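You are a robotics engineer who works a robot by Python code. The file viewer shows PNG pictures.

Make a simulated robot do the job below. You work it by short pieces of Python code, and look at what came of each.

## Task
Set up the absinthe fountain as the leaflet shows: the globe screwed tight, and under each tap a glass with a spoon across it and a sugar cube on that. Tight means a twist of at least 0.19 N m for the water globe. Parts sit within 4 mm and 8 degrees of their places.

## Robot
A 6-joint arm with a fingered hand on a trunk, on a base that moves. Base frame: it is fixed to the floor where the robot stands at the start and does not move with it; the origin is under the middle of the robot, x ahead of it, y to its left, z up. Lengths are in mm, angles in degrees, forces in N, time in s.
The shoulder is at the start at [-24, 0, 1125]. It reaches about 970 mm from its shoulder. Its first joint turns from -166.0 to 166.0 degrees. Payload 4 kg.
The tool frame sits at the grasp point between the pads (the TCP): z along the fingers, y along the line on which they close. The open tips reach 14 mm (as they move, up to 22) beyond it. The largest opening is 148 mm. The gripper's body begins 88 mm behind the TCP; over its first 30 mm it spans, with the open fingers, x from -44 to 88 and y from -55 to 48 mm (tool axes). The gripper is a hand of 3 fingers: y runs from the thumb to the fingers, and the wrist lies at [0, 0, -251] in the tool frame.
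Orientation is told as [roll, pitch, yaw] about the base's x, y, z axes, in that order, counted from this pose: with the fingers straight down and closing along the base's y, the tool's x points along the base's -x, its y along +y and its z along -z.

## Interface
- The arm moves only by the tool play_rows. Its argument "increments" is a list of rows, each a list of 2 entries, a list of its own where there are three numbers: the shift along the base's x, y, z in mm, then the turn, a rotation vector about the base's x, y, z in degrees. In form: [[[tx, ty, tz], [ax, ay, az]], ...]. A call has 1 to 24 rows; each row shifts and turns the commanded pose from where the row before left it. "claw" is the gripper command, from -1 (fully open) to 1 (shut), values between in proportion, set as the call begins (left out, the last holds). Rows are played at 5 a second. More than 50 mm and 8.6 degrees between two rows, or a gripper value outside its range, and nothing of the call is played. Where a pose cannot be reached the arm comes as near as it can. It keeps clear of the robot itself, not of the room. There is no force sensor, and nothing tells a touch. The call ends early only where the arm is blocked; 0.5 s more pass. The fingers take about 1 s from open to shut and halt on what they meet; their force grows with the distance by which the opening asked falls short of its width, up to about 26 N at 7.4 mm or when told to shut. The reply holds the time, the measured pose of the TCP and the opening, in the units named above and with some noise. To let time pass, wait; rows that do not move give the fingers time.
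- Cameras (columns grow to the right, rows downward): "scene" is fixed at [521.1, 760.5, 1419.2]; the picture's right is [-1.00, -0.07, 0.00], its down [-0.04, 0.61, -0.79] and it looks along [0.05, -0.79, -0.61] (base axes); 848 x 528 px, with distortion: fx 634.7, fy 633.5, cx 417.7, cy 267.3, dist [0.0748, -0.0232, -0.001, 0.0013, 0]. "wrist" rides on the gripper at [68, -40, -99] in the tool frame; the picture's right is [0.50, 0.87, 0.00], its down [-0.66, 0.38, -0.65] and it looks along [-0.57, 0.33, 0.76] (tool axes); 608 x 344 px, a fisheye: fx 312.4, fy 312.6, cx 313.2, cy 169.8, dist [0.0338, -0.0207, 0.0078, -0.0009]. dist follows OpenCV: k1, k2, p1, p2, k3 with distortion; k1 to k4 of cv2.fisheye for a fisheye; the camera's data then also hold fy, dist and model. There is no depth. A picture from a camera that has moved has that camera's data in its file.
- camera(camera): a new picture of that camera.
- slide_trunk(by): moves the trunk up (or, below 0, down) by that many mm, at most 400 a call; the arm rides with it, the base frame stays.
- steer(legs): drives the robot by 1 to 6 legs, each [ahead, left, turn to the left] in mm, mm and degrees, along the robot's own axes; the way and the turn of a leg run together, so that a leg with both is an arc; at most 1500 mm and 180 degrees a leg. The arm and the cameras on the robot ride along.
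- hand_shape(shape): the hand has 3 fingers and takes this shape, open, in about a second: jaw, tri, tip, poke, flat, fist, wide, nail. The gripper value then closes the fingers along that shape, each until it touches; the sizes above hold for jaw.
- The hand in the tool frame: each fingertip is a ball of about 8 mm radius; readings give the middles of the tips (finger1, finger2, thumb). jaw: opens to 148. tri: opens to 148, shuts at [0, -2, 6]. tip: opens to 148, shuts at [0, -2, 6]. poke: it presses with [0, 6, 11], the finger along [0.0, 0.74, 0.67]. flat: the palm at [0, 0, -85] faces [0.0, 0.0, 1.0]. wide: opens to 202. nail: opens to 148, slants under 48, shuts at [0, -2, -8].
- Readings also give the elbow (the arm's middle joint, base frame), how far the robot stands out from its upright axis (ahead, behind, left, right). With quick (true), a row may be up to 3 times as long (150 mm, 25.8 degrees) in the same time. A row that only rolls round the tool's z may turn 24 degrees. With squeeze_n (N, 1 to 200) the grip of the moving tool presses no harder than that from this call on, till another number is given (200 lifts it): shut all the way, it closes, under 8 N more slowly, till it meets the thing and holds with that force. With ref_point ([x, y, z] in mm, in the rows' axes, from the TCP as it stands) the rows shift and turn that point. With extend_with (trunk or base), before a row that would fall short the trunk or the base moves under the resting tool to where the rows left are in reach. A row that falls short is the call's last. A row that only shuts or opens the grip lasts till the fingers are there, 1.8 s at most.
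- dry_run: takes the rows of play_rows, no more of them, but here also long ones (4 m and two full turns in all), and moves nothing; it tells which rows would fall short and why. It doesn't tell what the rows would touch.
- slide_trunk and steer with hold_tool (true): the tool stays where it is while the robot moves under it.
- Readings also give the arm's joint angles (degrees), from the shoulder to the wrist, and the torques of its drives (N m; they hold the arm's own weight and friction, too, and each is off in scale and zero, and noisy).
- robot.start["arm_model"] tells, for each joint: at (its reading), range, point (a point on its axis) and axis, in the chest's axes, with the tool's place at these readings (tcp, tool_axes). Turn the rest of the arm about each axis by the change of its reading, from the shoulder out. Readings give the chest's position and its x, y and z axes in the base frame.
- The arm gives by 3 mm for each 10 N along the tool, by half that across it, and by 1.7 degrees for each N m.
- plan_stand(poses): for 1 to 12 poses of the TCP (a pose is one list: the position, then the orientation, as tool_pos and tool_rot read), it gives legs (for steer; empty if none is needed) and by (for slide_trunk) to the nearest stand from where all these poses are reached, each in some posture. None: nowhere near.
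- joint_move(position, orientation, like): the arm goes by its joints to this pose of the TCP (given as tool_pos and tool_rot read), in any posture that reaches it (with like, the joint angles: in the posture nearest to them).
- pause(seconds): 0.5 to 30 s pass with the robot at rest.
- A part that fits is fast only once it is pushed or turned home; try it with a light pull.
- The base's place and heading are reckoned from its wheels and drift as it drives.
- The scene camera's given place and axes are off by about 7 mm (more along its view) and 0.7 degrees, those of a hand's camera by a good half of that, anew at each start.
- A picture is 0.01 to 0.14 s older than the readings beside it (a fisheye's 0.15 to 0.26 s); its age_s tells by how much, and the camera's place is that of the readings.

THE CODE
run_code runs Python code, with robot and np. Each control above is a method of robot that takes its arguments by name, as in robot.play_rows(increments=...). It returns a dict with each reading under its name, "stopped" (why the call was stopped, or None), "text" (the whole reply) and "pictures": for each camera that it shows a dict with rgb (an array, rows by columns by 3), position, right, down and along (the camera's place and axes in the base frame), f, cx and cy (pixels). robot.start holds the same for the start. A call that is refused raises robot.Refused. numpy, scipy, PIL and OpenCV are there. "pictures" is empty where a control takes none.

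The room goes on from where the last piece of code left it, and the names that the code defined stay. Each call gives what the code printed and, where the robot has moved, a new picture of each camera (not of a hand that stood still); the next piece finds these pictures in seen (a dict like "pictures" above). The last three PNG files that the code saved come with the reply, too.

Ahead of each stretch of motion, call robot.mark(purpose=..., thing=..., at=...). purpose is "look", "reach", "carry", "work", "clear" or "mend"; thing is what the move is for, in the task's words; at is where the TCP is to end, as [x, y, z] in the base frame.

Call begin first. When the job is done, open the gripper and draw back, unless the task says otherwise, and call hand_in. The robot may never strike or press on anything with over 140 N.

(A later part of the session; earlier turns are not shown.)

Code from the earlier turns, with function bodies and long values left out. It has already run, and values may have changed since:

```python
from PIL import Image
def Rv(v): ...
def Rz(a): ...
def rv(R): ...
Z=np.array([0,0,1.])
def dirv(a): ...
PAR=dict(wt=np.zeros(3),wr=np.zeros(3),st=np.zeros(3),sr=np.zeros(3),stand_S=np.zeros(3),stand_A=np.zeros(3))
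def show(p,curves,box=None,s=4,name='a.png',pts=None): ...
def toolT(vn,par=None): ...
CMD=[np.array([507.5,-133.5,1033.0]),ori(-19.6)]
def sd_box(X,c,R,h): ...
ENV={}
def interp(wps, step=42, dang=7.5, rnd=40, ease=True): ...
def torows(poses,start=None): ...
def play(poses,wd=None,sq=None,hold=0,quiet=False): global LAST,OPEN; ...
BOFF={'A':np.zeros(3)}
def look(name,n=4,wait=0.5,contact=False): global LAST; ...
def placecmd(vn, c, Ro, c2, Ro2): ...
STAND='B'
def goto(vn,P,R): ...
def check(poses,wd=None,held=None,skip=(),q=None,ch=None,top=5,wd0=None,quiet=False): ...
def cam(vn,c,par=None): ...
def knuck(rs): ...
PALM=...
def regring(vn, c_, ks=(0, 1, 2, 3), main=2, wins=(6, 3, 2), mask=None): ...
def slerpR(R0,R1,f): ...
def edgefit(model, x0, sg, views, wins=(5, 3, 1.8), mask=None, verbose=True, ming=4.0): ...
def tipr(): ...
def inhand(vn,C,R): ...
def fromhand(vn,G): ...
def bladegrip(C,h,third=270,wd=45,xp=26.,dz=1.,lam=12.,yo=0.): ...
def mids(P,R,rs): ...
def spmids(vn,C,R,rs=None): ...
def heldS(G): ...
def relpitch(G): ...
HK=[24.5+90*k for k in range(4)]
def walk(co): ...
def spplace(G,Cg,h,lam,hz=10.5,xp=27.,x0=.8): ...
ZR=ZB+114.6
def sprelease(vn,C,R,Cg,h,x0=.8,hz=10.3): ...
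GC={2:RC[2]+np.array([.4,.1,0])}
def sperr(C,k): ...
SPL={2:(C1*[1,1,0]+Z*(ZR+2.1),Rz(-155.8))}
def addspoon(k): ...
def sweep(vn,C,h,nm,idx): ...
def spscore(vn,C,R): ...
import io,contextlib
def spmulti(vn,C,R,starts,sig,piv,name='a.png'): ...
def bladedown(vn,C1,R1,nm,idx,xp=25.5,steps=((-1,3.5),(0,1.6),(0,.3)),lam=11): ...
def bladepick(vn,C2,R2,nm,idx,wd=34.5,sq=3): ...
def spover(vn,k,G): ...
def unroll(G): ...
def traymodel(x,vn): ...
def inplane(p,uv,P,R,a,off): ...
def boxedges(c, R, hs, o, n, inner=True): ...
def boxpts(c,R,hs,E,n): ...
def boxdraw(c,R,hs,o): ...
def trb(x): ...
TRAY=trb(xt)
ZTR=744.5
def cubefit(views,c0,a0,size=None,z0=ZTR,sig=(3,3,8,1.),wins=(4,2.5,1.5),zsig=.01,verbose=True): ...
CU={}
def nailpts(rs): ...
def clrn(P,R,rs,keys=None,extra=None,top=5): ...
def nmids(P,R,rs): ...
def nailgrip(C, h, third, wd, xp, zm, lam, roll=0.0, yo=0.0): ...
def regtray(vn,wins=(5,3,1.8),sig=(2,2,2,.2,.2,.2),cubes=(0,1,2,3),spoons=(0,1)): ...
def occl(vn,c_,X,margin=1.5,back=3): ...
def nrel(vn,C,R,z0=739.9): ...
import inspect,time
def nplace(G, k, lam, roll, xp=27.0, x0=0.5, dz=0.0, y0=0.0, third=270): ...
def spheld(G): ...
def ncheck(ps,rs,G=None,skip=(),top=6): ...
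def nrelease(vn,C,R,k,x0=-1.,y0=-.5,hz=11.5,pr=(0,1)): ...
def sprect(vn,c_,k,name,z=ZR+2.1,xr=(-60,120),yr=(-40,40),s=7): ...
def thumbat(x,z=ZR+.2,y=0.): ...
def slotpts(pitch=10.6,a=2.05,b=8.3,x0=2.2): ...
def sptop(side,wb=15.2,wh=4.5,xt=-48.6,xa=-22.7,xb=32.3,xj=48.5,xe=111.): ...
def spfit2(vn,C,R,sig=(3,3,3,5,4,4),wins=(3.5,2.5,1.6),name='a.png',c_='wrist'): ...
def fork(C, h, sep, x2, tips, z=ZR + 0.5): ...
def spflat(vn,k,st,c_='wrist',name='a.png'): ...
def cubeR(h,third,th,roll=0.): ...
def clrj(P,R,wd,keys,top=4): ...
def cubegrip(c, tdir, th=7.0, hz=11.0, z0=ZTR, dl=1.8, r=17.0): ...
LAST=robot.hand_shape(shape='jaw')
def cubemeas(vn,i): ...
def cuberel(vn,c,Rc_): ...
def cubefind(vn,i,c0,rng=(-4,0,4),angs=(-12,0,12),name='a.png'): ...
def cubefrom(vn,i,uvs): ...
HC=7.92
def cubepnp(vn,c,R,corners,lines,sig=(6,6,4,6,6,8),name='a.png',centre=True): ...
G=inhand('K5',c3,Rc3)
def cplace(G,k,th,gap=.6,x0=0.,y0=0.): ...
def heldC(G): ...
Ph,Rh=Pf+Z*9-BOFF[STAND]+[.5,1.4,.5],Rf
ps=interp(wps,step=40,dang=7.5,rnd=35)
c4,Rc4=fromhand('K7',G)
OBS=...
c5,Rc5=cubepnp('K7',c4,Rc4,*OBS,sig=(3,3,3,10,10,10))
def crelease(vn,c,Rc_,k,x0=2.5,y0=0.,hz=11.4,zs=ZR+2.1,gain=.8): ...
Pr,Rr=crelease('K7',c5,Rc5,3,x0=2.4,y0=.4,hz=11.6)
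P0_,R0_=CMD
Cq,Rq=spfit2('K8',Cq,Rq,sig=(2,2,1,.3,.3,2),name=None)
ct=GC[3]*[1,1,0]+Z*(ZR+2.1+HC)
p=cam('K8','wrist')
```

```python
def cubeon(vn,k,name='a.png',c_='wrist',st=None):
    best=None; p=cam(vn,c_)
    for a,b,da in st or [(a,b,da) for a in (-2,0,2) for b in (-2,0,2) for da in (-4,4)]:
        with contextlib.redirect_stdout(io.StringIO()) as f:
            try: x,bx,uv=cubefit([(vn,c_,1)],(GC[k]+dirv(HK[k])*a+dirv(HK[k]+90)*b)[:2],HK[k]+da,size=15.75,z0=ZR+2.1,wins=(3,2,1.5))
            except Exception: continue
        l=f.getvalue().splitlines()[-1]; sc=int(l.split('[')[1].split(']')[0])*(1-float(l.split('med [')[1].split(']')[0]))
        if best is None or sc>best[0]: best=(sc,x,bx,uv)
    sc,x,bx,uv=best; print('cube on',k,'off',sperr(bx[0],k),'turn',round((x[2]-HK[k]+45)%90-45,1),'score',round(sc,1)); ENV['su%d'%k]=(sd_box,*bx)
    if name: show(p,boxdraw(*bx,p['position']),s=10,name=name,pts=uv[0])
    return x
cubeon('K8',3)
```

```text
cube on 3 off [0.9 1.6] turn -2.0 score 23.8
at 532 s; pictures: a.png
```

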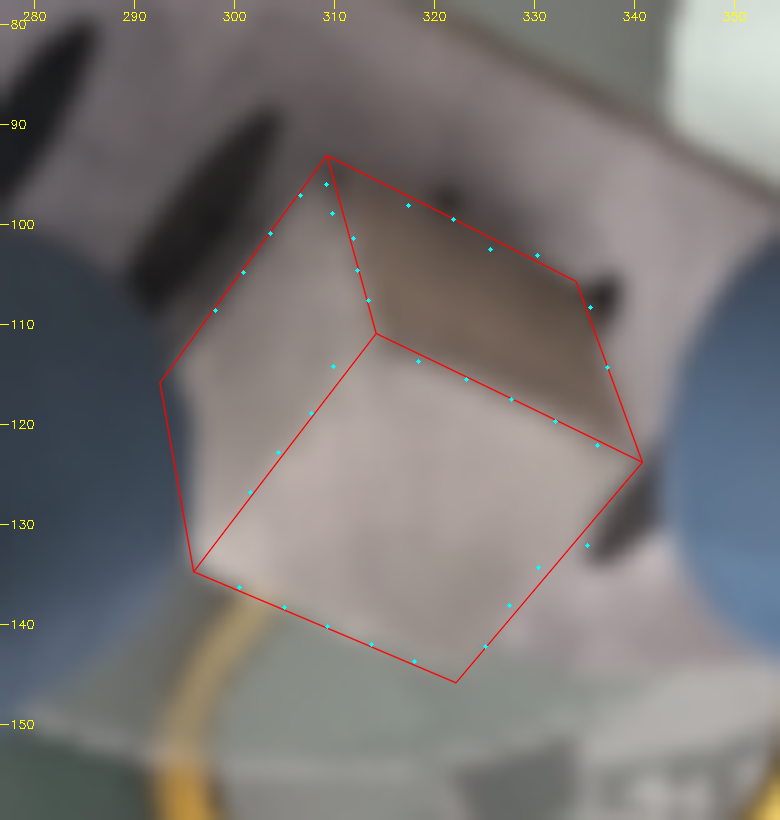

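```python
for i in (2,3):
    for kk in range(4):
        td=(CU[i][2]+90*kk)%360; Pg,Rg=cubegrip(CU[i],td,th=5.5,hz=12.3,dl=.8); print(i,round(td,1),[clrj(Pg,Rg,w_,('cu%d'%(5-i),))[0][0] for w_ in (14,30)])
td=(CU[2][2]+270)%360
Pg,Rg=cubegrip(CU[2],td,th=5.5,hz=12.3,dl=.8); Ph,Rh=Pg+Z*19-BOFF[STAND]+[1,1.2,-.7],Rg
P0_,R0_=CMD; d=dirv(HK[3])
wps=[(P0_+d*45+Z*3,R0_),(np.array([530,-330,905.]),slerpR(R0_,Rh,.25)),(Ph+[35,5,45],slerpR(R0_,Rh,.92)),(Ph,Rh)]
ps=interp(wps,step=44,dang=7.8,rnd=35)
qs,e,res=check(ps,wd=30,wd0=26,held=np.vstack([PALM,knuck([23]*3)]),top=8); print(np.c_[np.array([p_[0] for p_ in ps]),qs[1:]].round(0))
```

```text
2 322.2 [1.9, 2.0]
2 52.2 [-5.4, -9.7]
2 142.2 [-3.3, -8.6]
2 232.2 [3.5, 2.9]
3 347.4 [-4.1, -8.7]
3 77.4 [-5.1, -6.7]
3 167.4 [3.5, 4.9]
3 257.4 [2.2, 0.6]
n 11 ikerr 0.0 qend [  36.   42.    0.  113.   26.   23. -132.] maxdq [4. 3. 0. 6. 4. 5. 4.] min|J6| 23.0
  clear [('cu2', (9.8, 10, 35)), ('cu3', (12.8, 10, 11)), ('su3', (16.7, 0, 23)), ('t3', (17.4, 0, 398)), ('tray', (19.5, 10, 35)), ('sh3', (22.1, 0, 35)), ('sb3', (22.7, 0, 35)), ('table', (24.6, 10, 35))]
[[ 571. -257.  913.    8.   40.    0.   81.    7.   59. -148.]
 [ 567. -290.  912.   11.   42.    0.   79.    8.   60. -147.]
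 [ 543. -315.  907.   14.   41.    0.   82.    9.   57. -144.]
 [ 516. -333.  898.   17.   39.    0.   86.   10.   54. -140.]
 [ 486. -341.  885.   20.   38.    0.   92.   11.   49. -137.]
 [ 455. -349.  871.   23.   37.    0.   97.   12.   44. -134.]
 [ 424. -357.  856.   26.   37.    0.  102.   14.   39. -131.]
 [ 393. -365.  842.   29.   37.    0.  106.   16.   34. -129.]
 [ 363. -373.  826.   32.   37.    0.  110.   19.   30. -127.]
 [ 335. -377.  797.   35.   40.    0.  112.   23.   25. -130.]
 [ 323. -379.  781.   36.   42.    0.  113.   26.   23. -132.]]
at 532 s; pictures: none, as the robot has not moved
```

```python
robot.mark(purpose='reach',thing='sugar cube',at=[float(x) for x in Ph])
r=play(ps,wd=30,sq=20)
v=look('K9',n=8,wait=0.5); print(LAST['fingertips'])
regtray('K9',spoons=(),cubes=(0,2,3)); cubefind('K9',3,CU[3][:3],rng=(0,),angs=(0,),name=None); cubefind('K9',2,CU[2][:3],rng=(0,),angs=(0,),name=None)
c1=np.array([CU[2][0],CU[2][1],ZTR+HC]); Rc1=Rz(CU[2][2]+270); cuberel('K9',c1,Rc1)
p=cam('K9','wrist'); show(p,boxdraw(c1,Rc1,np.full(3,7.92),p['position'])+boxdraw(*ENV['cu3'][1:],p['position'])+boxdraw(*TRAY,p['position']),box=[200,0,440,240],s=5);
```

```text
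t 535.2 pos [326.1, -378.4, 781.7] err [3.15 0.77 0.6 ] [-0.09 -0.44 -0.32] w 31.4 q [36.5, 42.2, 0.0, 113.2, 27.7, 22.3, -134.0] 
   tq [0.94, -18.75, -0.21, -4.64, -0.03, 0.13, -0.12] tips [[20.5, 11.6, 4.9], [-20.3, 11.0, 5.6], [0.2, -23.2, 6.1]]
K9 P [ 325.15 -378.75  782.27] read-Pm [ 1.07  0.26 -0.28] Pm-cmd-b [ 0.28  0.32 -0.62] rot-cmd [ 0.02 -0.5  -0.19] w 31.4
[[20.5, 11.6, 4.9], [-20.3, 11.0, 5.6], [0.2, -23.2, 6.1]]
n [125] med [0.17]
K9 view off [-0.67 -1.13 -0.39  0.16 -0.16 -0.03] +- [0.12 0.09 0.19 0.15 0.1  0.05]
cube 3 [ 293.23 -367.8   -11.28   15.85  744.5 ] score 27.2
cube 2 [ 323.83 -380.44  -37.39   15.85  744.5 ] score 25.6
middles from cube centre [[-13.7, -21.1, 25.7], [-12.8, 19.7, 25.2], [21.0, -1.1, 20.9]] nominal [[-14.0, -21.0, 24.6], [-13.4, 19.4, 24.8], [21.0, -0.9, 21.0]]
at 536 s; pictures: scene, wrist, a.png
```

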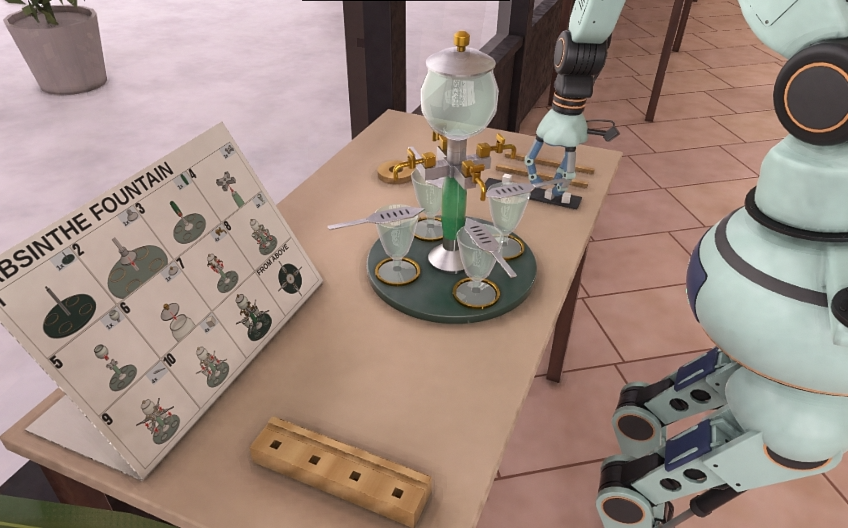

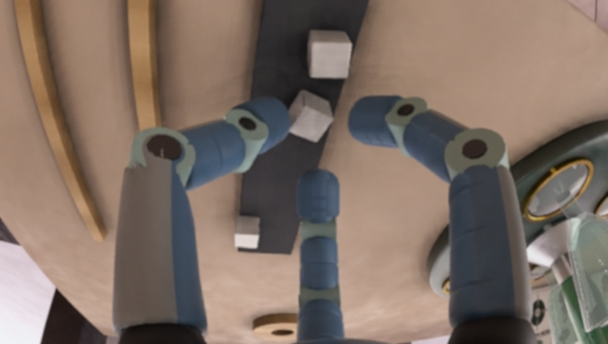

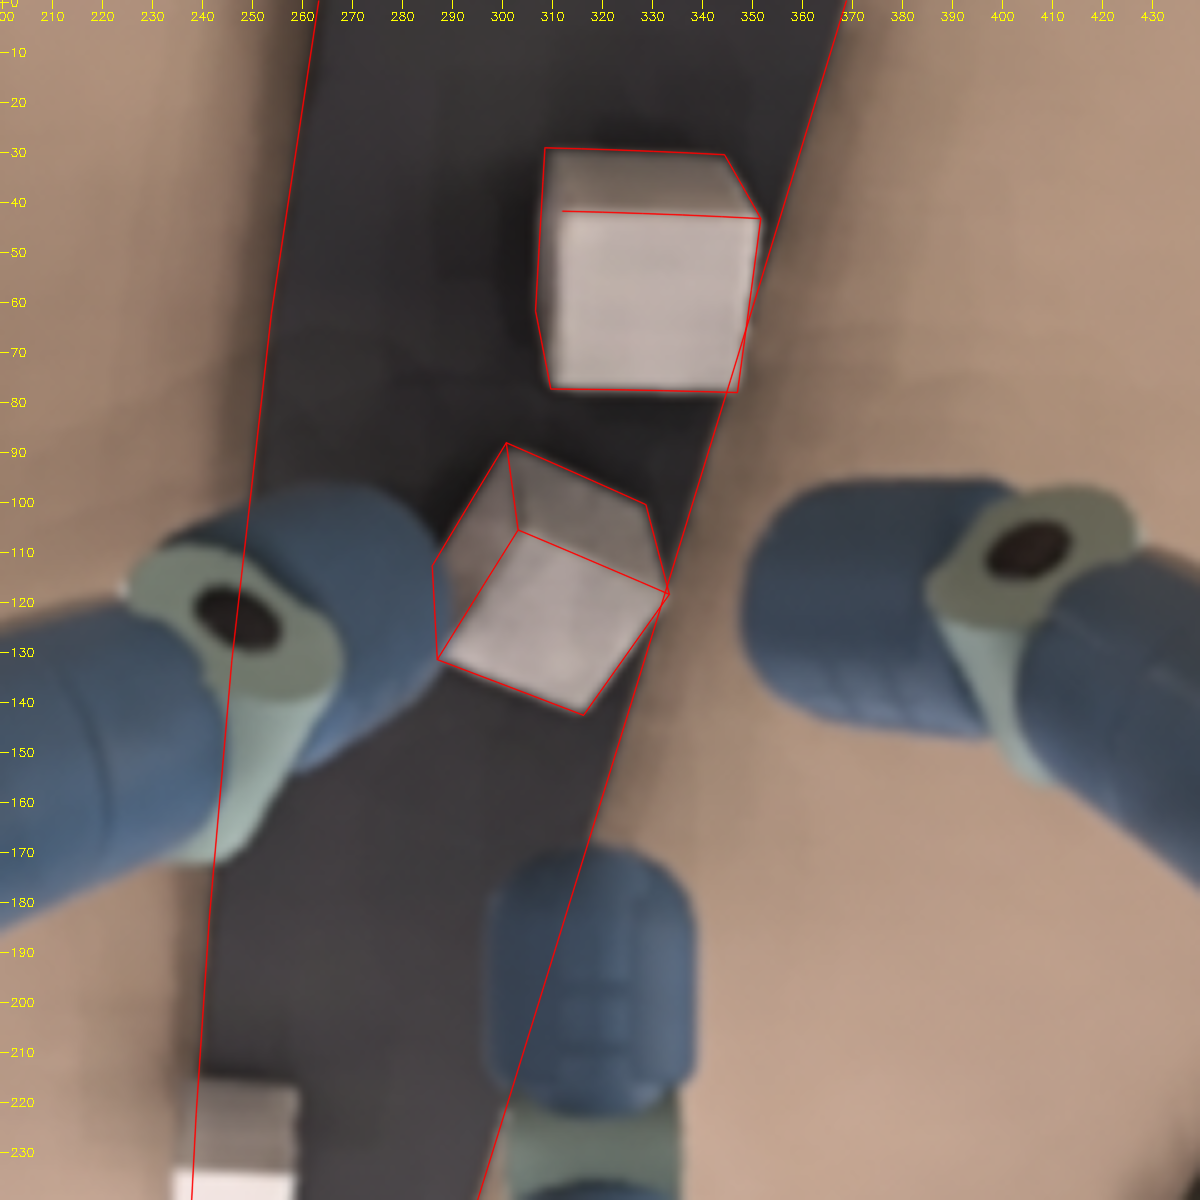

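```python
def cubepick(vn,i,kk,nm,sq=3,hz=12.5):
    td=(CU[i][2]+90*kk)%360; Pg,Rg=cubegrip(CU[i],td,th=5.5,hz=hz,dl=.8); Pc,Rc=goto(vn,Pg,Rg); P0_,R0_=CMD
    robot.mark(purpose='reach',thing='sugar cube',at=[float(x) for x in Pc])
    play([(P0_+(Pc-P0_)*np.array([a,a,b]),slerpR(R0_,Rc,a)) for a,b in((.8,.3),(1,.7),(1,.93),(1,1))]); print(LAST['fingertips'])
    assert tipr().max()-tipr().min()<2.5 and min(t_[2] for t_ in LAST['fingertips'])>3.5
    play([tuple(CMD)],wd=6,sq=sq,hold=1); print(LAST['fingertips'])
    assert 10<LAST['width']<24
    robot.mark(purpose='carry',thing='sugar cube',at=[float(x) for x in Pc+Z*22])
    play([(Pc+Z*z_,Rc) for z_ in (4,12,22)],quiet=True)
    look(nm,n=6,wait=0.5); print(LAST['fingertips']); PAR['e_'+nm]=PAR['e_'+vn].copy()
    c_,R_=fromhand(nm,G); p=cam(nm,'wrist'); show(p,boxdraw(c_,R_,np.full(3,HC),p['position']),box=[270,90,370,190],s=10); return c_,R_
c2,Rc2=cubepick('K9',2,3,'K10')
```

```text
t 536.7 pos [326.1, -380.2, 765.4] err [3.32 0.36 1.57] [ 0.06 -0.31 -0.25] w 31.4 q [36.1, 44.6, 0.0, 111.7, 26.3, 21.5, -132.9] 
   tq [1.09, -19.48, -0.29, -3.85, 0.16, 0.12, -0.18] tips [[20.5, 11.6, 4.9], [-20.3, 11.0, 5.6], [0.2, -23.2, 6.1]]
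[[20.5, 11.6, 4.9], [-20.3, 11.0, 5.6], [0.2, -23.2, 6.1]]
t 537.7 pos [326.1, -380.0, 765.6] err [3.32 0.56 1.77] [ 0.06 -0.31 -0.25] w 19.1 q [36.1, 44.6, 0.0, 111.8, 26.3, 21.5, -132.9] 
   tq [1.58, -19.08, -0.52, -4.6, 0.04, 0.13, -0.11] tips [[14.6, 8.4, 4.9], [-14.9, 8.0, 5.1], [-0.3, -13.8, 5.0]]
[[14.6, 8.4, 4.9], [-14.9, 8.0, 5.1], [-0.3, -13.8, 5.0]]
K10 P [ 324.79 -381.51  787.52] read-Pm [ 0.3   0.6  -0.46] Pm-cmd-b [ 0.02 -1.64  0.14] rot-cmd [ 0.15 -0.31 -0.24] w 19.2
[[14.6, 8.4, 4.9], [-15.9, 8.2, 6.5], [-0.3, -13.8, 5.0]]
at 539 s; pictures: scene, wrist, a.png
```

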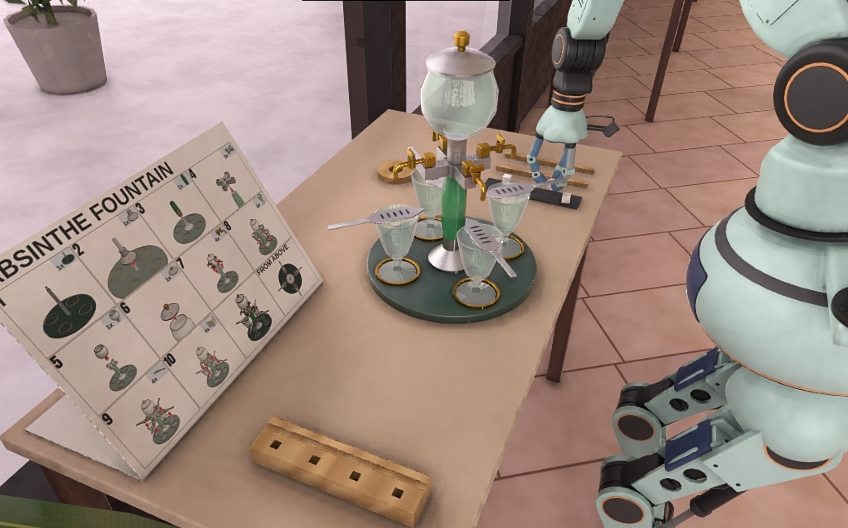

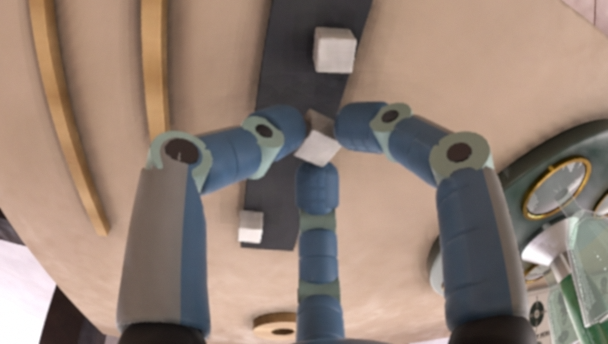

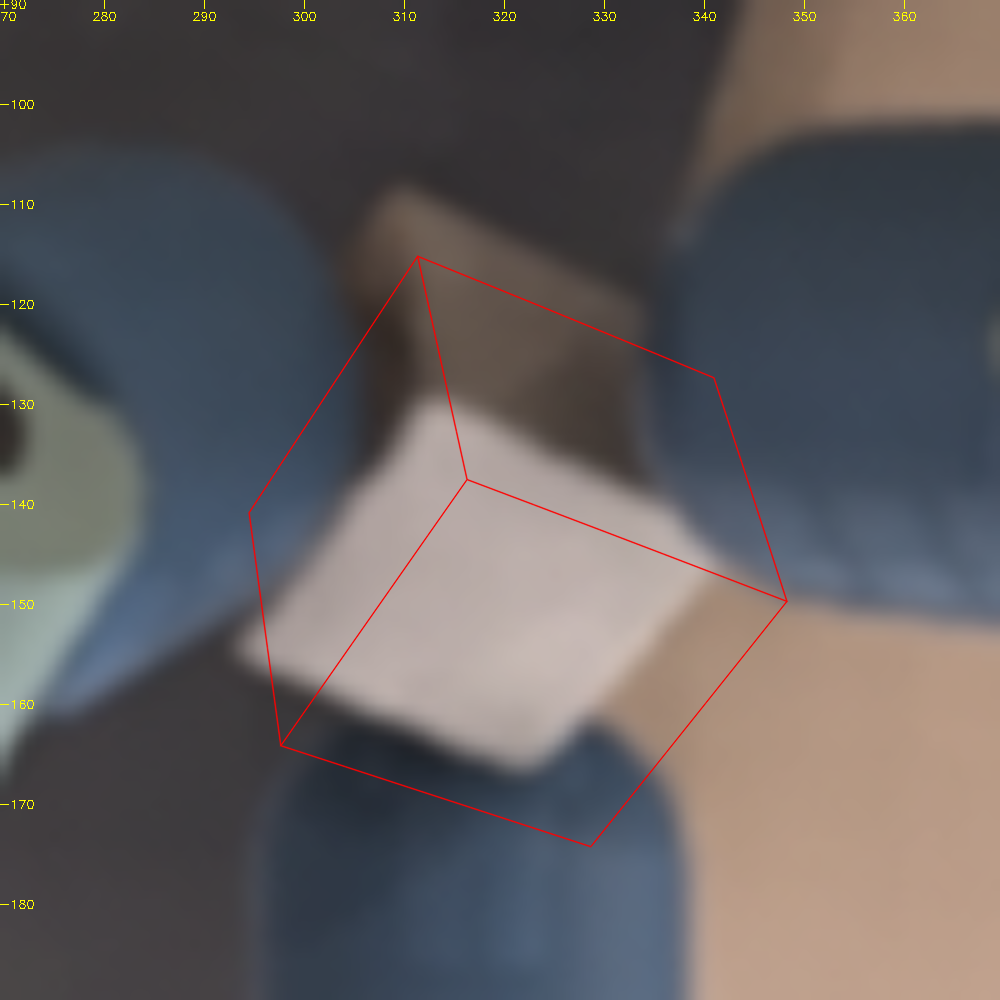

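```python
def cubeedge(vn,c,R,sig=(2,2,2,5,5,5),wins=(2.5,1.8),name='a.png'):
    o=cam(vn,'wrist')['position']; E=boxedges(c,R,np.full(3,HC),o,0); X,T=boxpts(np.zeros(3),np.eye(3),np.full(3,HC-.05),E,(7,7,7))
    def m(x,vn_): R_=R@Rv(x[3:]); return c+R@x[:3]+X@R_.T,T@R_.T
    p=cam(vn,'wrist'); im=p['rgb'].astype(float)
    def mask(uv):
        u=np.clip(np.round(uv).astype(int),3,[604,340]); return np.array([(im[b-2:b+3,a-2:a+3,0]-im[b-2:b+3,a-2:a+3,2]).max()>4 for a,b in u])
    x,sd,uvs=edgefit(m,np.zeros(6),sig,[(vn,'wrist',1)],wins=wins,ming=3.); print('dx',x,'+-',sd); c_,R_=c+R@x[:3],R@Rv(x[3:])
    if name: show(p,boxdraw(c_,R_,np.full(3,HC),o),box=[270,90,370,190],s=10,name=name,pts=uvs[0])
    return c_,R_
OBS=([((1,-1,1),(312.5,128)),((1,1,1),(292.3,154.5)),((-1,1,1),(322.7,167.7)),((1,-1,-1),(309.7,107))],[((-1,-1,1),(-1,1,1),(340,147.5)),((1,-1,1),(-1,-1,1),(335,139.5)),((1,-1,-1),(-1,-1,-1),(332,118.5))])
c3,Rc3=cubepnp('K10',c2,Rc2,*OBS,name=None); cuberel('K10',c3,Rc3); G=inhand('K10',c3,Rc3); print(G[0],rv(Rc3@Rz(CU[2][2]+270).T)@Rc3)
time.sleep(1.)
v=look('K11',n=6,wait=1.0); print(LAST['fingertips']); PAR['e_K11']=PAR['e_K10'].copy()
p=cam('K11','wrist'); show(p,boxdraw(*fromhand('K11',G),np.full(3,HC),p['position']),box=[270,90,370,190],s=10);
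```

```text
dx [ 2.56 -1.58 -2.16 -0.75  2.92 -3.24] +- [0.41 0.38 0.63 1.07 1.34 0.97] res [-0.1  0.3 -0.2 -0.1 -0.  -0.2 -0.1  0.1  0.4  0.4 -0.1  0.1]
middles from cube centre [[-7.7, -15.2, 8.3], [-9.3, 15.3, 6.9], [13.6, 0.9, 6.4]] nominal [[-7.8, -15.2, 7.2], [-10.0, 14.8, 7.5], [13.5, 0.6, 5.4]]
[-0.1  -0.8  12.52] [-0.76  0.57 -3.18]
K11 P [ 324.79 -381.51  787.52] read-Pm [ 0.3   0.6  -0.46] Pm-cmd-b [ 0.02 -1.64  0.14] rot-cmd [ 0.15 -0.31 -0.24] w 19.2
[[14.6, 8.4, 4.9], [-15.9, 8.2, 6.5], [-0.3, -13.8, 5.0]]
at 540 s; pictures: scene, wrist, a.png
```

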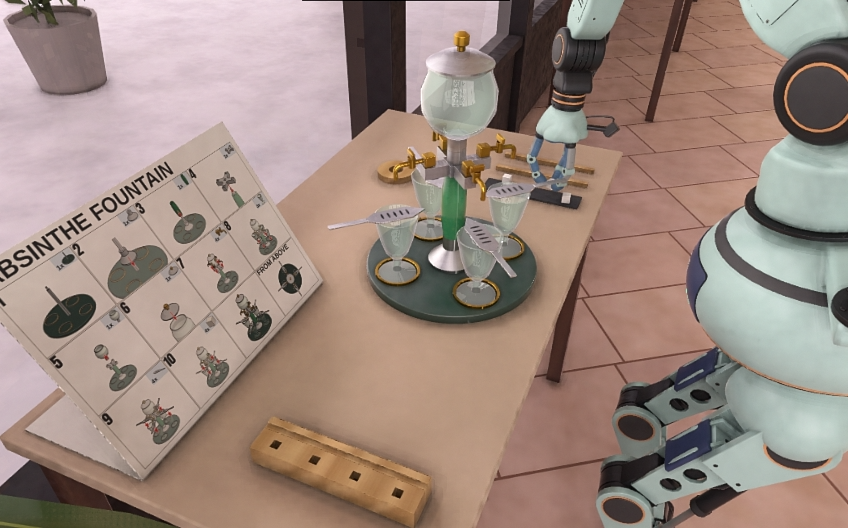

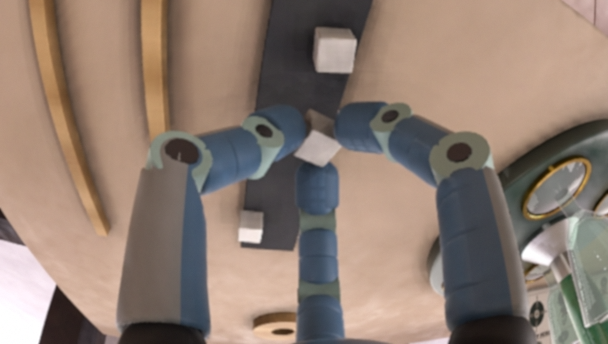

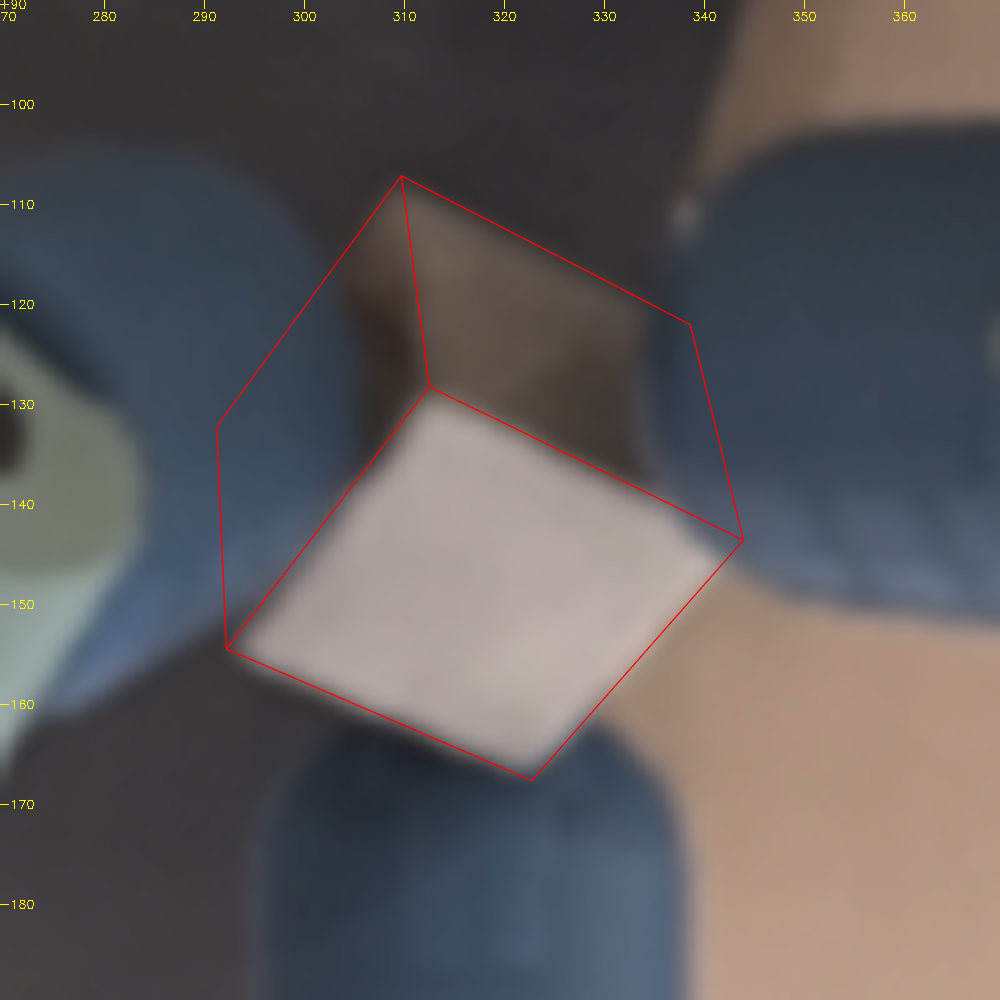

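```python
ENV.pop('cu2'); k=2; d=dirv(HK[k])
Pf,Rf=cplace(G,k,9.5,gap=1.5,x0=.8); print(Pf,clrj(Pf,Rf,25,('t2','globe','sb2'),3))
Ph,Rh=Pf+Z*9-BOFF[STAND]+[0,1,.3],Rf; P0_,R0_=CMD
wps=[(P0_+[2,10,45],slerpR(R0_,Rh,.15)),(np.array([345,-270,903.]),slerpR(R0_,Rh,.8)),(Ph+d*52+Z*6,Rh),(Ph,Rh)]
ps=interp(wps,step=36,dang=7.5,rnd=30)
qs,e,res=check(ps,wd=18,wd0=18,held=heldC(G),top=8); print(np.c_[np.array([p_[0] for p_ in ps]),qs[1:]].round(0))
print(robot.dry_run(increments=torows(ps))['text'][:300])
```

```text
[ 425.56 -182.32  894.51] [(2.4, 'sb2', [-0.0, -23.0, 6.0]), (7.9, 't2', [0.0, 36.0, -99.0]), (21.5, 'globe', [0.0, 48.0, -118.0])]
n 10 ikerr 0.0 qend [  9.  18.   0. 130.  26.  22. -80.] maxdq [5. 5. 0. 4. 3. 2. 7.] min|J6| 22.0
  clear [('sb2', (8.2, 9, 68)), ('g2', (10.5, 9, 68)), ('sh2', (12.6, 7, 68)), ('t2', (13.4, 8, 436)), ('globe', (18.8, 9, 144)), ('crossA', (23.2, 9, 18)), ('cu3', (29.9, 0, 68)), ('tray', (37.1, 0, 68))]
[[ 324. -377.  804.   36.   39.    0.  114.   23.   25. -128.]
 [ 326. -364.  832.   36.   34.    0.  117.   23.   26. -124.]
 [ 331. -340.  853.   34.   30.    0.  121.   25.   26. -120.]
 [ 336. -313.  872.   32.   25.    0.  125.   27.   26. -115.]
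 [ 342. -287.  891.   29.   21.    0.  128.   28.   26. -109.]
 [ 351. -259.  903.   26.   17.    0.  131.   29.   25. -103.]
 [ 364. -229.  906.   21.   16.    0.  134.   30.   23.  -97.]
 [ 382. -204.  907.   16.   15.    0.  134.   30.   22.  -90.]
 [ 410. -188.  904.   11.   17.    0.  132.   27.   22.  -83.]
 [ 424. -182.  902.    9.   18.    0.  130.   26.   22.  -80.]]
every row is in reach
fingertips at the last pose, as now bent (base frame): [[427.0, -166.0, 900.0], [441.0, -192.0, 899.0], [414.0, -189.0, 896.0]]
at 540 s; pictures: scene, wrist
```

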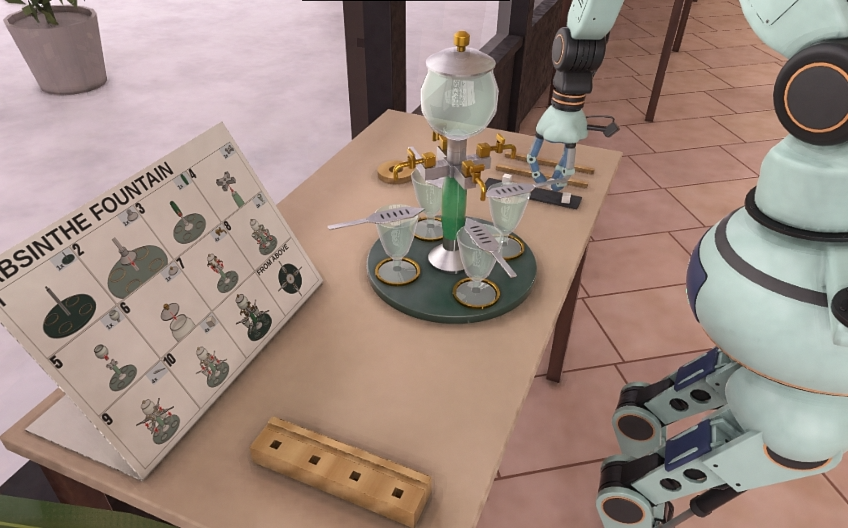

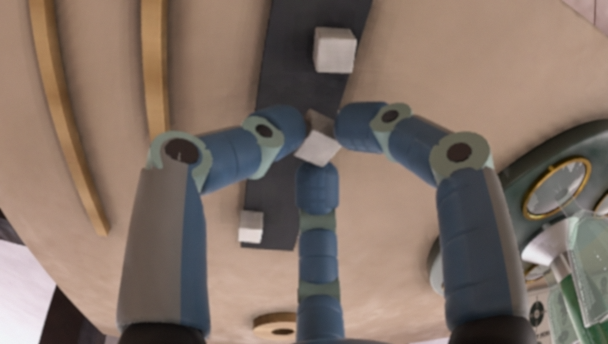

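```python
robot.mark(purpose='carry',thing='sugar cube',at=[float(x) for x in Ph])
r=play(ps)
v=look('K12',n=8,wait=0.5); print(LAST['fingertips'])
regring('K12','wrist',main=2)
Cq,Rq=spfit2('K12',*SPL[2],sig=(2,2,1,.3,.3,2),name='b.png'); print(sperr(Cq,2),Cq[2]-ZR)
c4,Rc4=fromhand('K12',G); print(sperr(c4,2),c4[2]-ZR-2.1-HC)
p=cam('K12','wrist'); show(p,boxdraw(c4,Rc4,np.full(3,HC),p['position']),box=[270,90,370,190],s=10);
```

```text
t 542.7 pos [425.9, -182.0, 903.5] err [ 2.34 -0.48  1.29] [ 0.18 -0.35 -0.23] w 18.2 q [9.8, 17.6, 0.0, 130.1, 26.9, 21.5, -81.5] 
   tq [0.18, -14.37, -0.35, -5.23, 0.11, 0.04, -0.08] tips [[14.6, 8.4, 4.9], [-14.9, 8.5, 5.1], [0.1, -15.2, 4.5]]
K12 P [ 425.42 -182.15  903.88] read-Pm [ 0.35  0.8  -0.41] Pm-cmd-b [-0.21 -1.19  0.1 ] rot-cmd [ 0.25 -0.47 -0.28] w 18.2
[[14.6, 8.4, 4.9], [-14.7, 8.0, 6.3], [0.1, -15.2, 4.5]]
K12 wrist ring off [-0.74 -1.12 -0.51] +- [0.28 0.25 0.68] 16 76 0.08
n [54] med [0.18]
spoon [ 429.07 -183.08  871.3 ] head -156.29 handle up -0.05 roll 0.01 dx [-0.47  1.17 -0.62  0.01  0.05 -0.49] +- [0.1  0.15 0.22 0.29 0.23 0.17]
[-0.8  2.1] 1.4977838294578305
[ 2.  -0.8] 11.078720839221072
at 543 s; pictures: scene, wrist, b.png, a.png
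```

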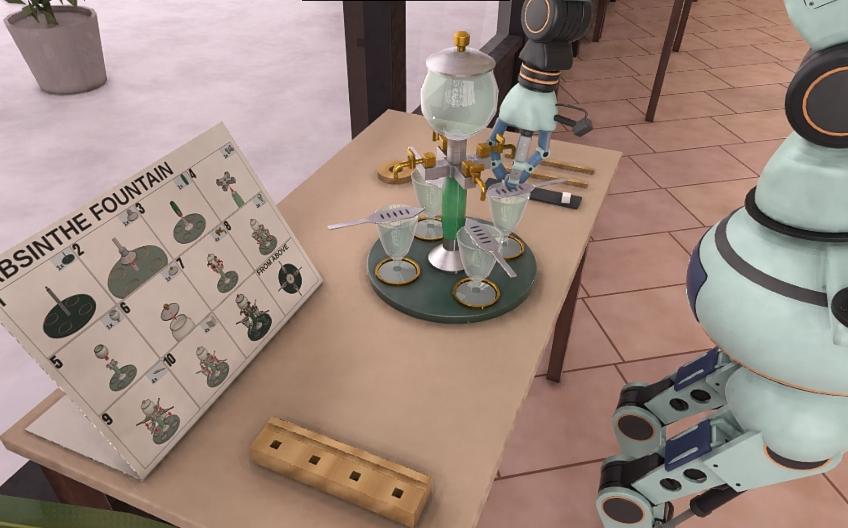

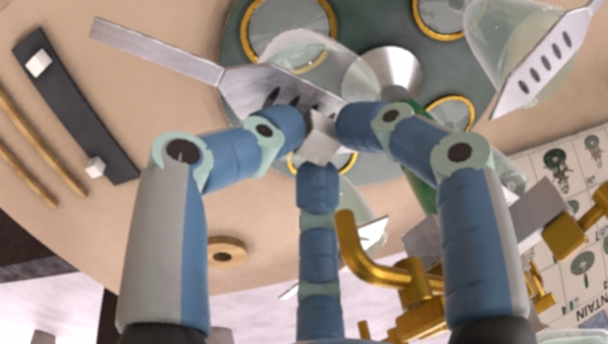

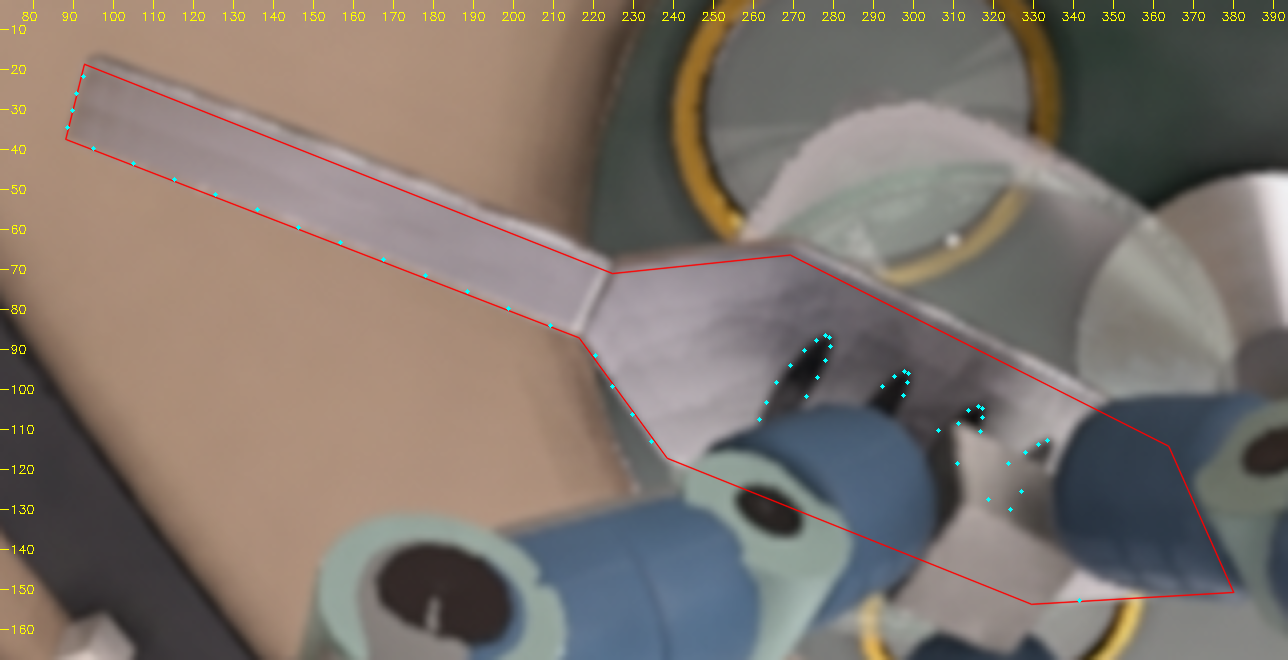

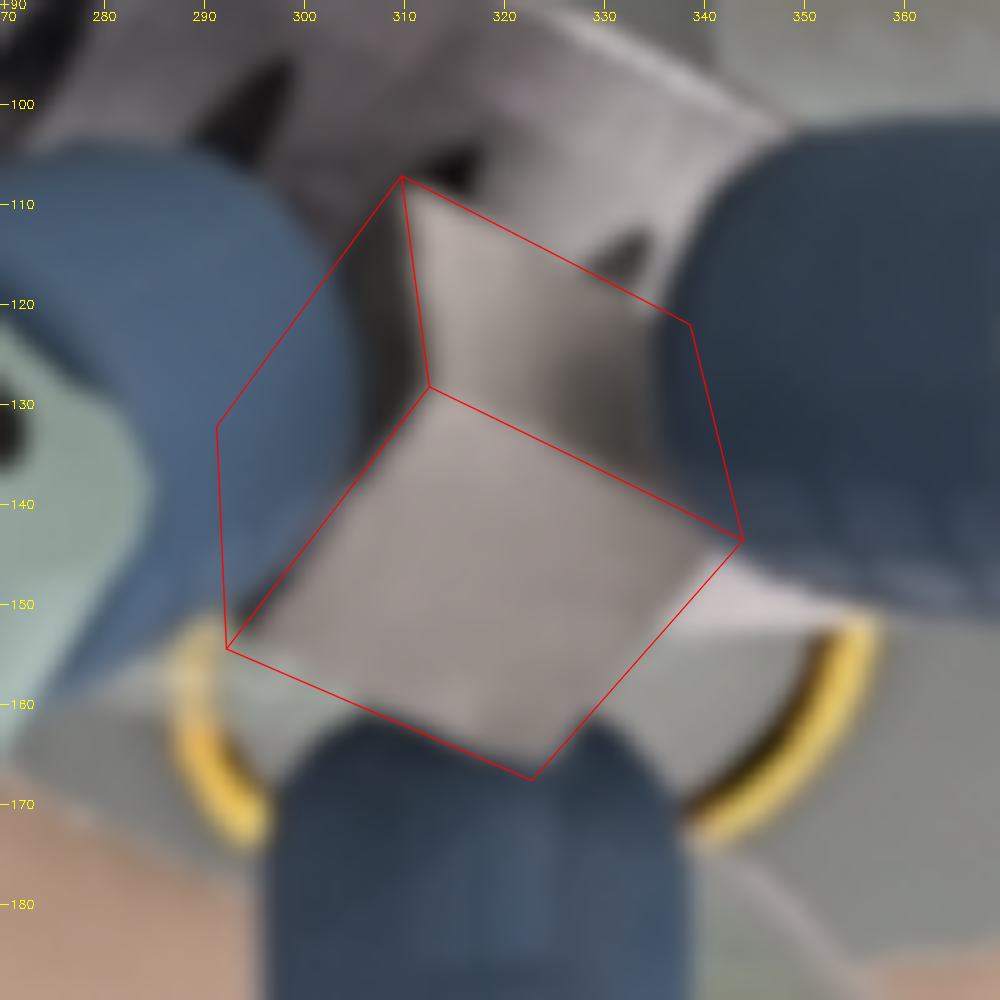

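```python
def cubedrop(vn,c,Rc_,k,nm,x0,y0,zs,Cq,Rq):
    Pr,Rr=crelease(vn,c,Rc_,k,x0=x0,y0=y0,hz=11.6,zs=zs,gain=1.)
    robot.mark(purpose='carry',thing='sugar cube',at=[float(x) for x in Pr])
    P0_,R0_=CMD
    play([(P0_+(Pr-P0_)*np.array([a,a,b]),slerpR(R0_,Rr,a)) for a,b in((.7,.5),(1,.85),(1,1))])
    robot.mark(purpose='clear',thing='sugar cube',at=[float(x) for x in Pr+Z*20])
    play([tuple(CMD)],wd=26,quiet=True); print(LAST['fingertips'],LAST['clock'])
    play([(Pr+Z*z_,Rr) for z_ in (3,10,17,20)])
    look(nm,n=8,wait=0.5); regring(nm,'wrist',main=k)
    Cq,Rq=spfit2(nm,Cq,Rq,sig=(2,2,1,.3,.3,2),name=None); print('spoon off',sperr(Cq,k),Cq[2]-ZR); cubeon(nm,k); return Cq,Rq
Cq,Rq=cubedrop('K12',c4,Rc4,2,'K13',.3,1.0,ZR+1.9,Cq,Rq)
```

```text
shift [ 2.27 -0.94 -9.3 ] turn 0.2 gap 1.2
t 544.0 pos [428.2, -183.7, 894.8] err [ 2.37 -1.23  1.88] [ 0.23 -0.44 -0.44] w 19.2 q [9.8, 19.1, 0.0, 129.8, 28.8, 20.3, -83.5] 
   tq [-0.09, -14.21, -0.58, -5.13, 0.2, 0.02, -0.04] tips [[14.8, 8.0, 5.4], [-13.8, 8.2, 4.6], [0.1, -15.2, 4.5]]
[[18.1, 10.3, 4.4], [-17.8, 10.5, 5.3], [0.2, -19.5, 4.7]] 544.9
t 546.0 pos [428.7, -184.2, 913.6] err [ 2.87 -1.73  0.68] [ 0.14 -0.49 -0.44] w 26.3 q [9.8, 16.1, 0.0, 129.6, 25.2, 23.2, -79.7] 
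   tq [0.09, -13.73, -0.27, -5.51, 0.06, 0.13, -0.1] tips [[19.7, 10.1, 6.0], [-19.2, 11.1, 6.5], [-0.5, -21.2, 5.0]]
K13 P [ 427.97 -183.48  914.06] read-Pm [ 0.77 -0.11 -0.37] Pm-cmd-b [ 0.2  -1.73 -0.65] rot-cmd [ 0.25 -0.47 -0.44] w 26.3
K13 wrist ring off [-1.22 -1.    0.19] +- [0.3  0.2  0.61] 20 87 0.08
n [71] med [0.18]
spoon [ 429.1  -183.09  871.13] head -156.2 handle up -0.12 roll 0.08 dx [-0.02  0.05 -0.19  0.07  0.08  0.09] +- [0.09 0.12 0.19 0.28 0.18 0.13]
spoon off [-0.8  2.1] 1.3303810133597835
cube on 2 off [-1.6  1.4] turn 0.7 score 28.4
at 547 s; pictures: scene, wrist, a.png
```

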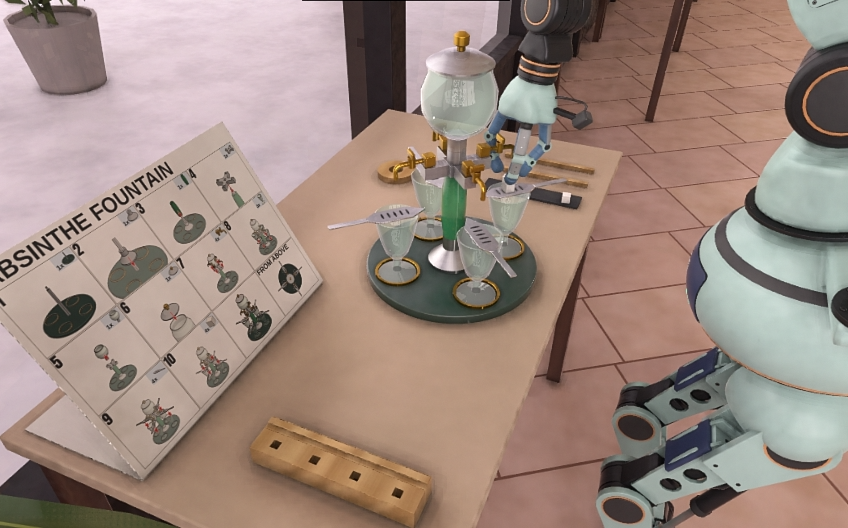

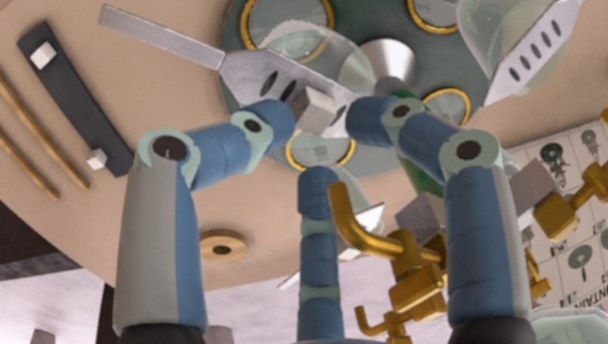

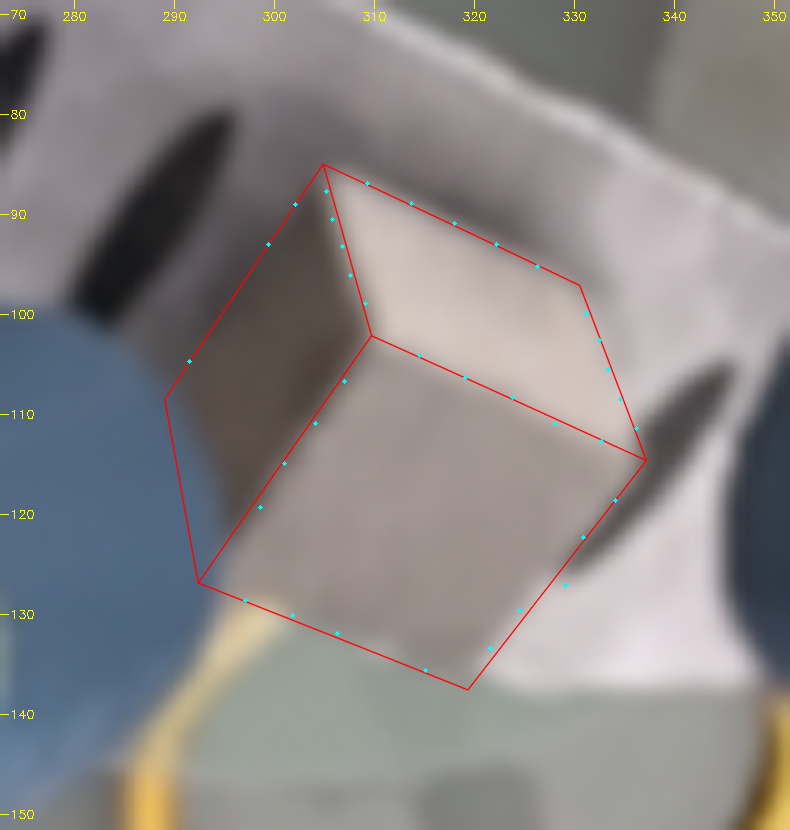

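```python
v=look('K14',n=12,wait=0); regring('K14','wrist',main=2); regring('K14','scene',main=2)
Cq,Rq=spfit2('K14',Cq,Rq,sig=(2,2,1,.3,.3,2),name=None)
x,bx,uv=cubefit([('K14','wrist',1)],ENV['su2'][1][:2],HK[2],size=15.75,z0=Cq[2],wins=(2.5,1.8,1.5)); print('rel spoon',((bx[0]-Cq)@Rq).round(2))
a=sprect('K14','wrist',2,None,z=Cq[2],xr=(-45,45),yr=(-25,25),s=12); b=sprect('K14','scene',2,None,xr=(-45,45),yr=(-25,25),s=12); Image.fromarray(np.vstack([a,b])).save('b.png')
p=cam('K14','scene'); show(p,boxdraw(*bx,p['position']),box=[480,165,545,210],s=16,name='c.png');
```

```text
K14 P [ 427.97 -183.48  914.06] read-Pm [ 0.77 -0.11 -0.37] Pm-cmd-b [ 0.2  -1.73 -0.65] rot-cmd [ 0.25 -0.47 -0.44] w 26.3
K14 wrist ring off [-1.21 -1.    0.19] +- [0.3  0.2  0.61] 20 87 0.08
K14 scene ring off [ 0.35  0.68 -0.02] +- [0.28 0.54 0.29] 34 202 0.12
n [73] med [0.18]
spoon [ 429.12 -183.12  871.1 ] head -156.19 handle up -0.17 roll 0.13 dx [-0.    0.03 -0.05  0.06  0.05  0.01] +- [0.09 0.12 0.19 0.28 0.18 0.13]
n [36] med [0.24]
rel spoon [-1.16 -0.42  7.87]
at 547 s; pictures: b.png, c.png
```

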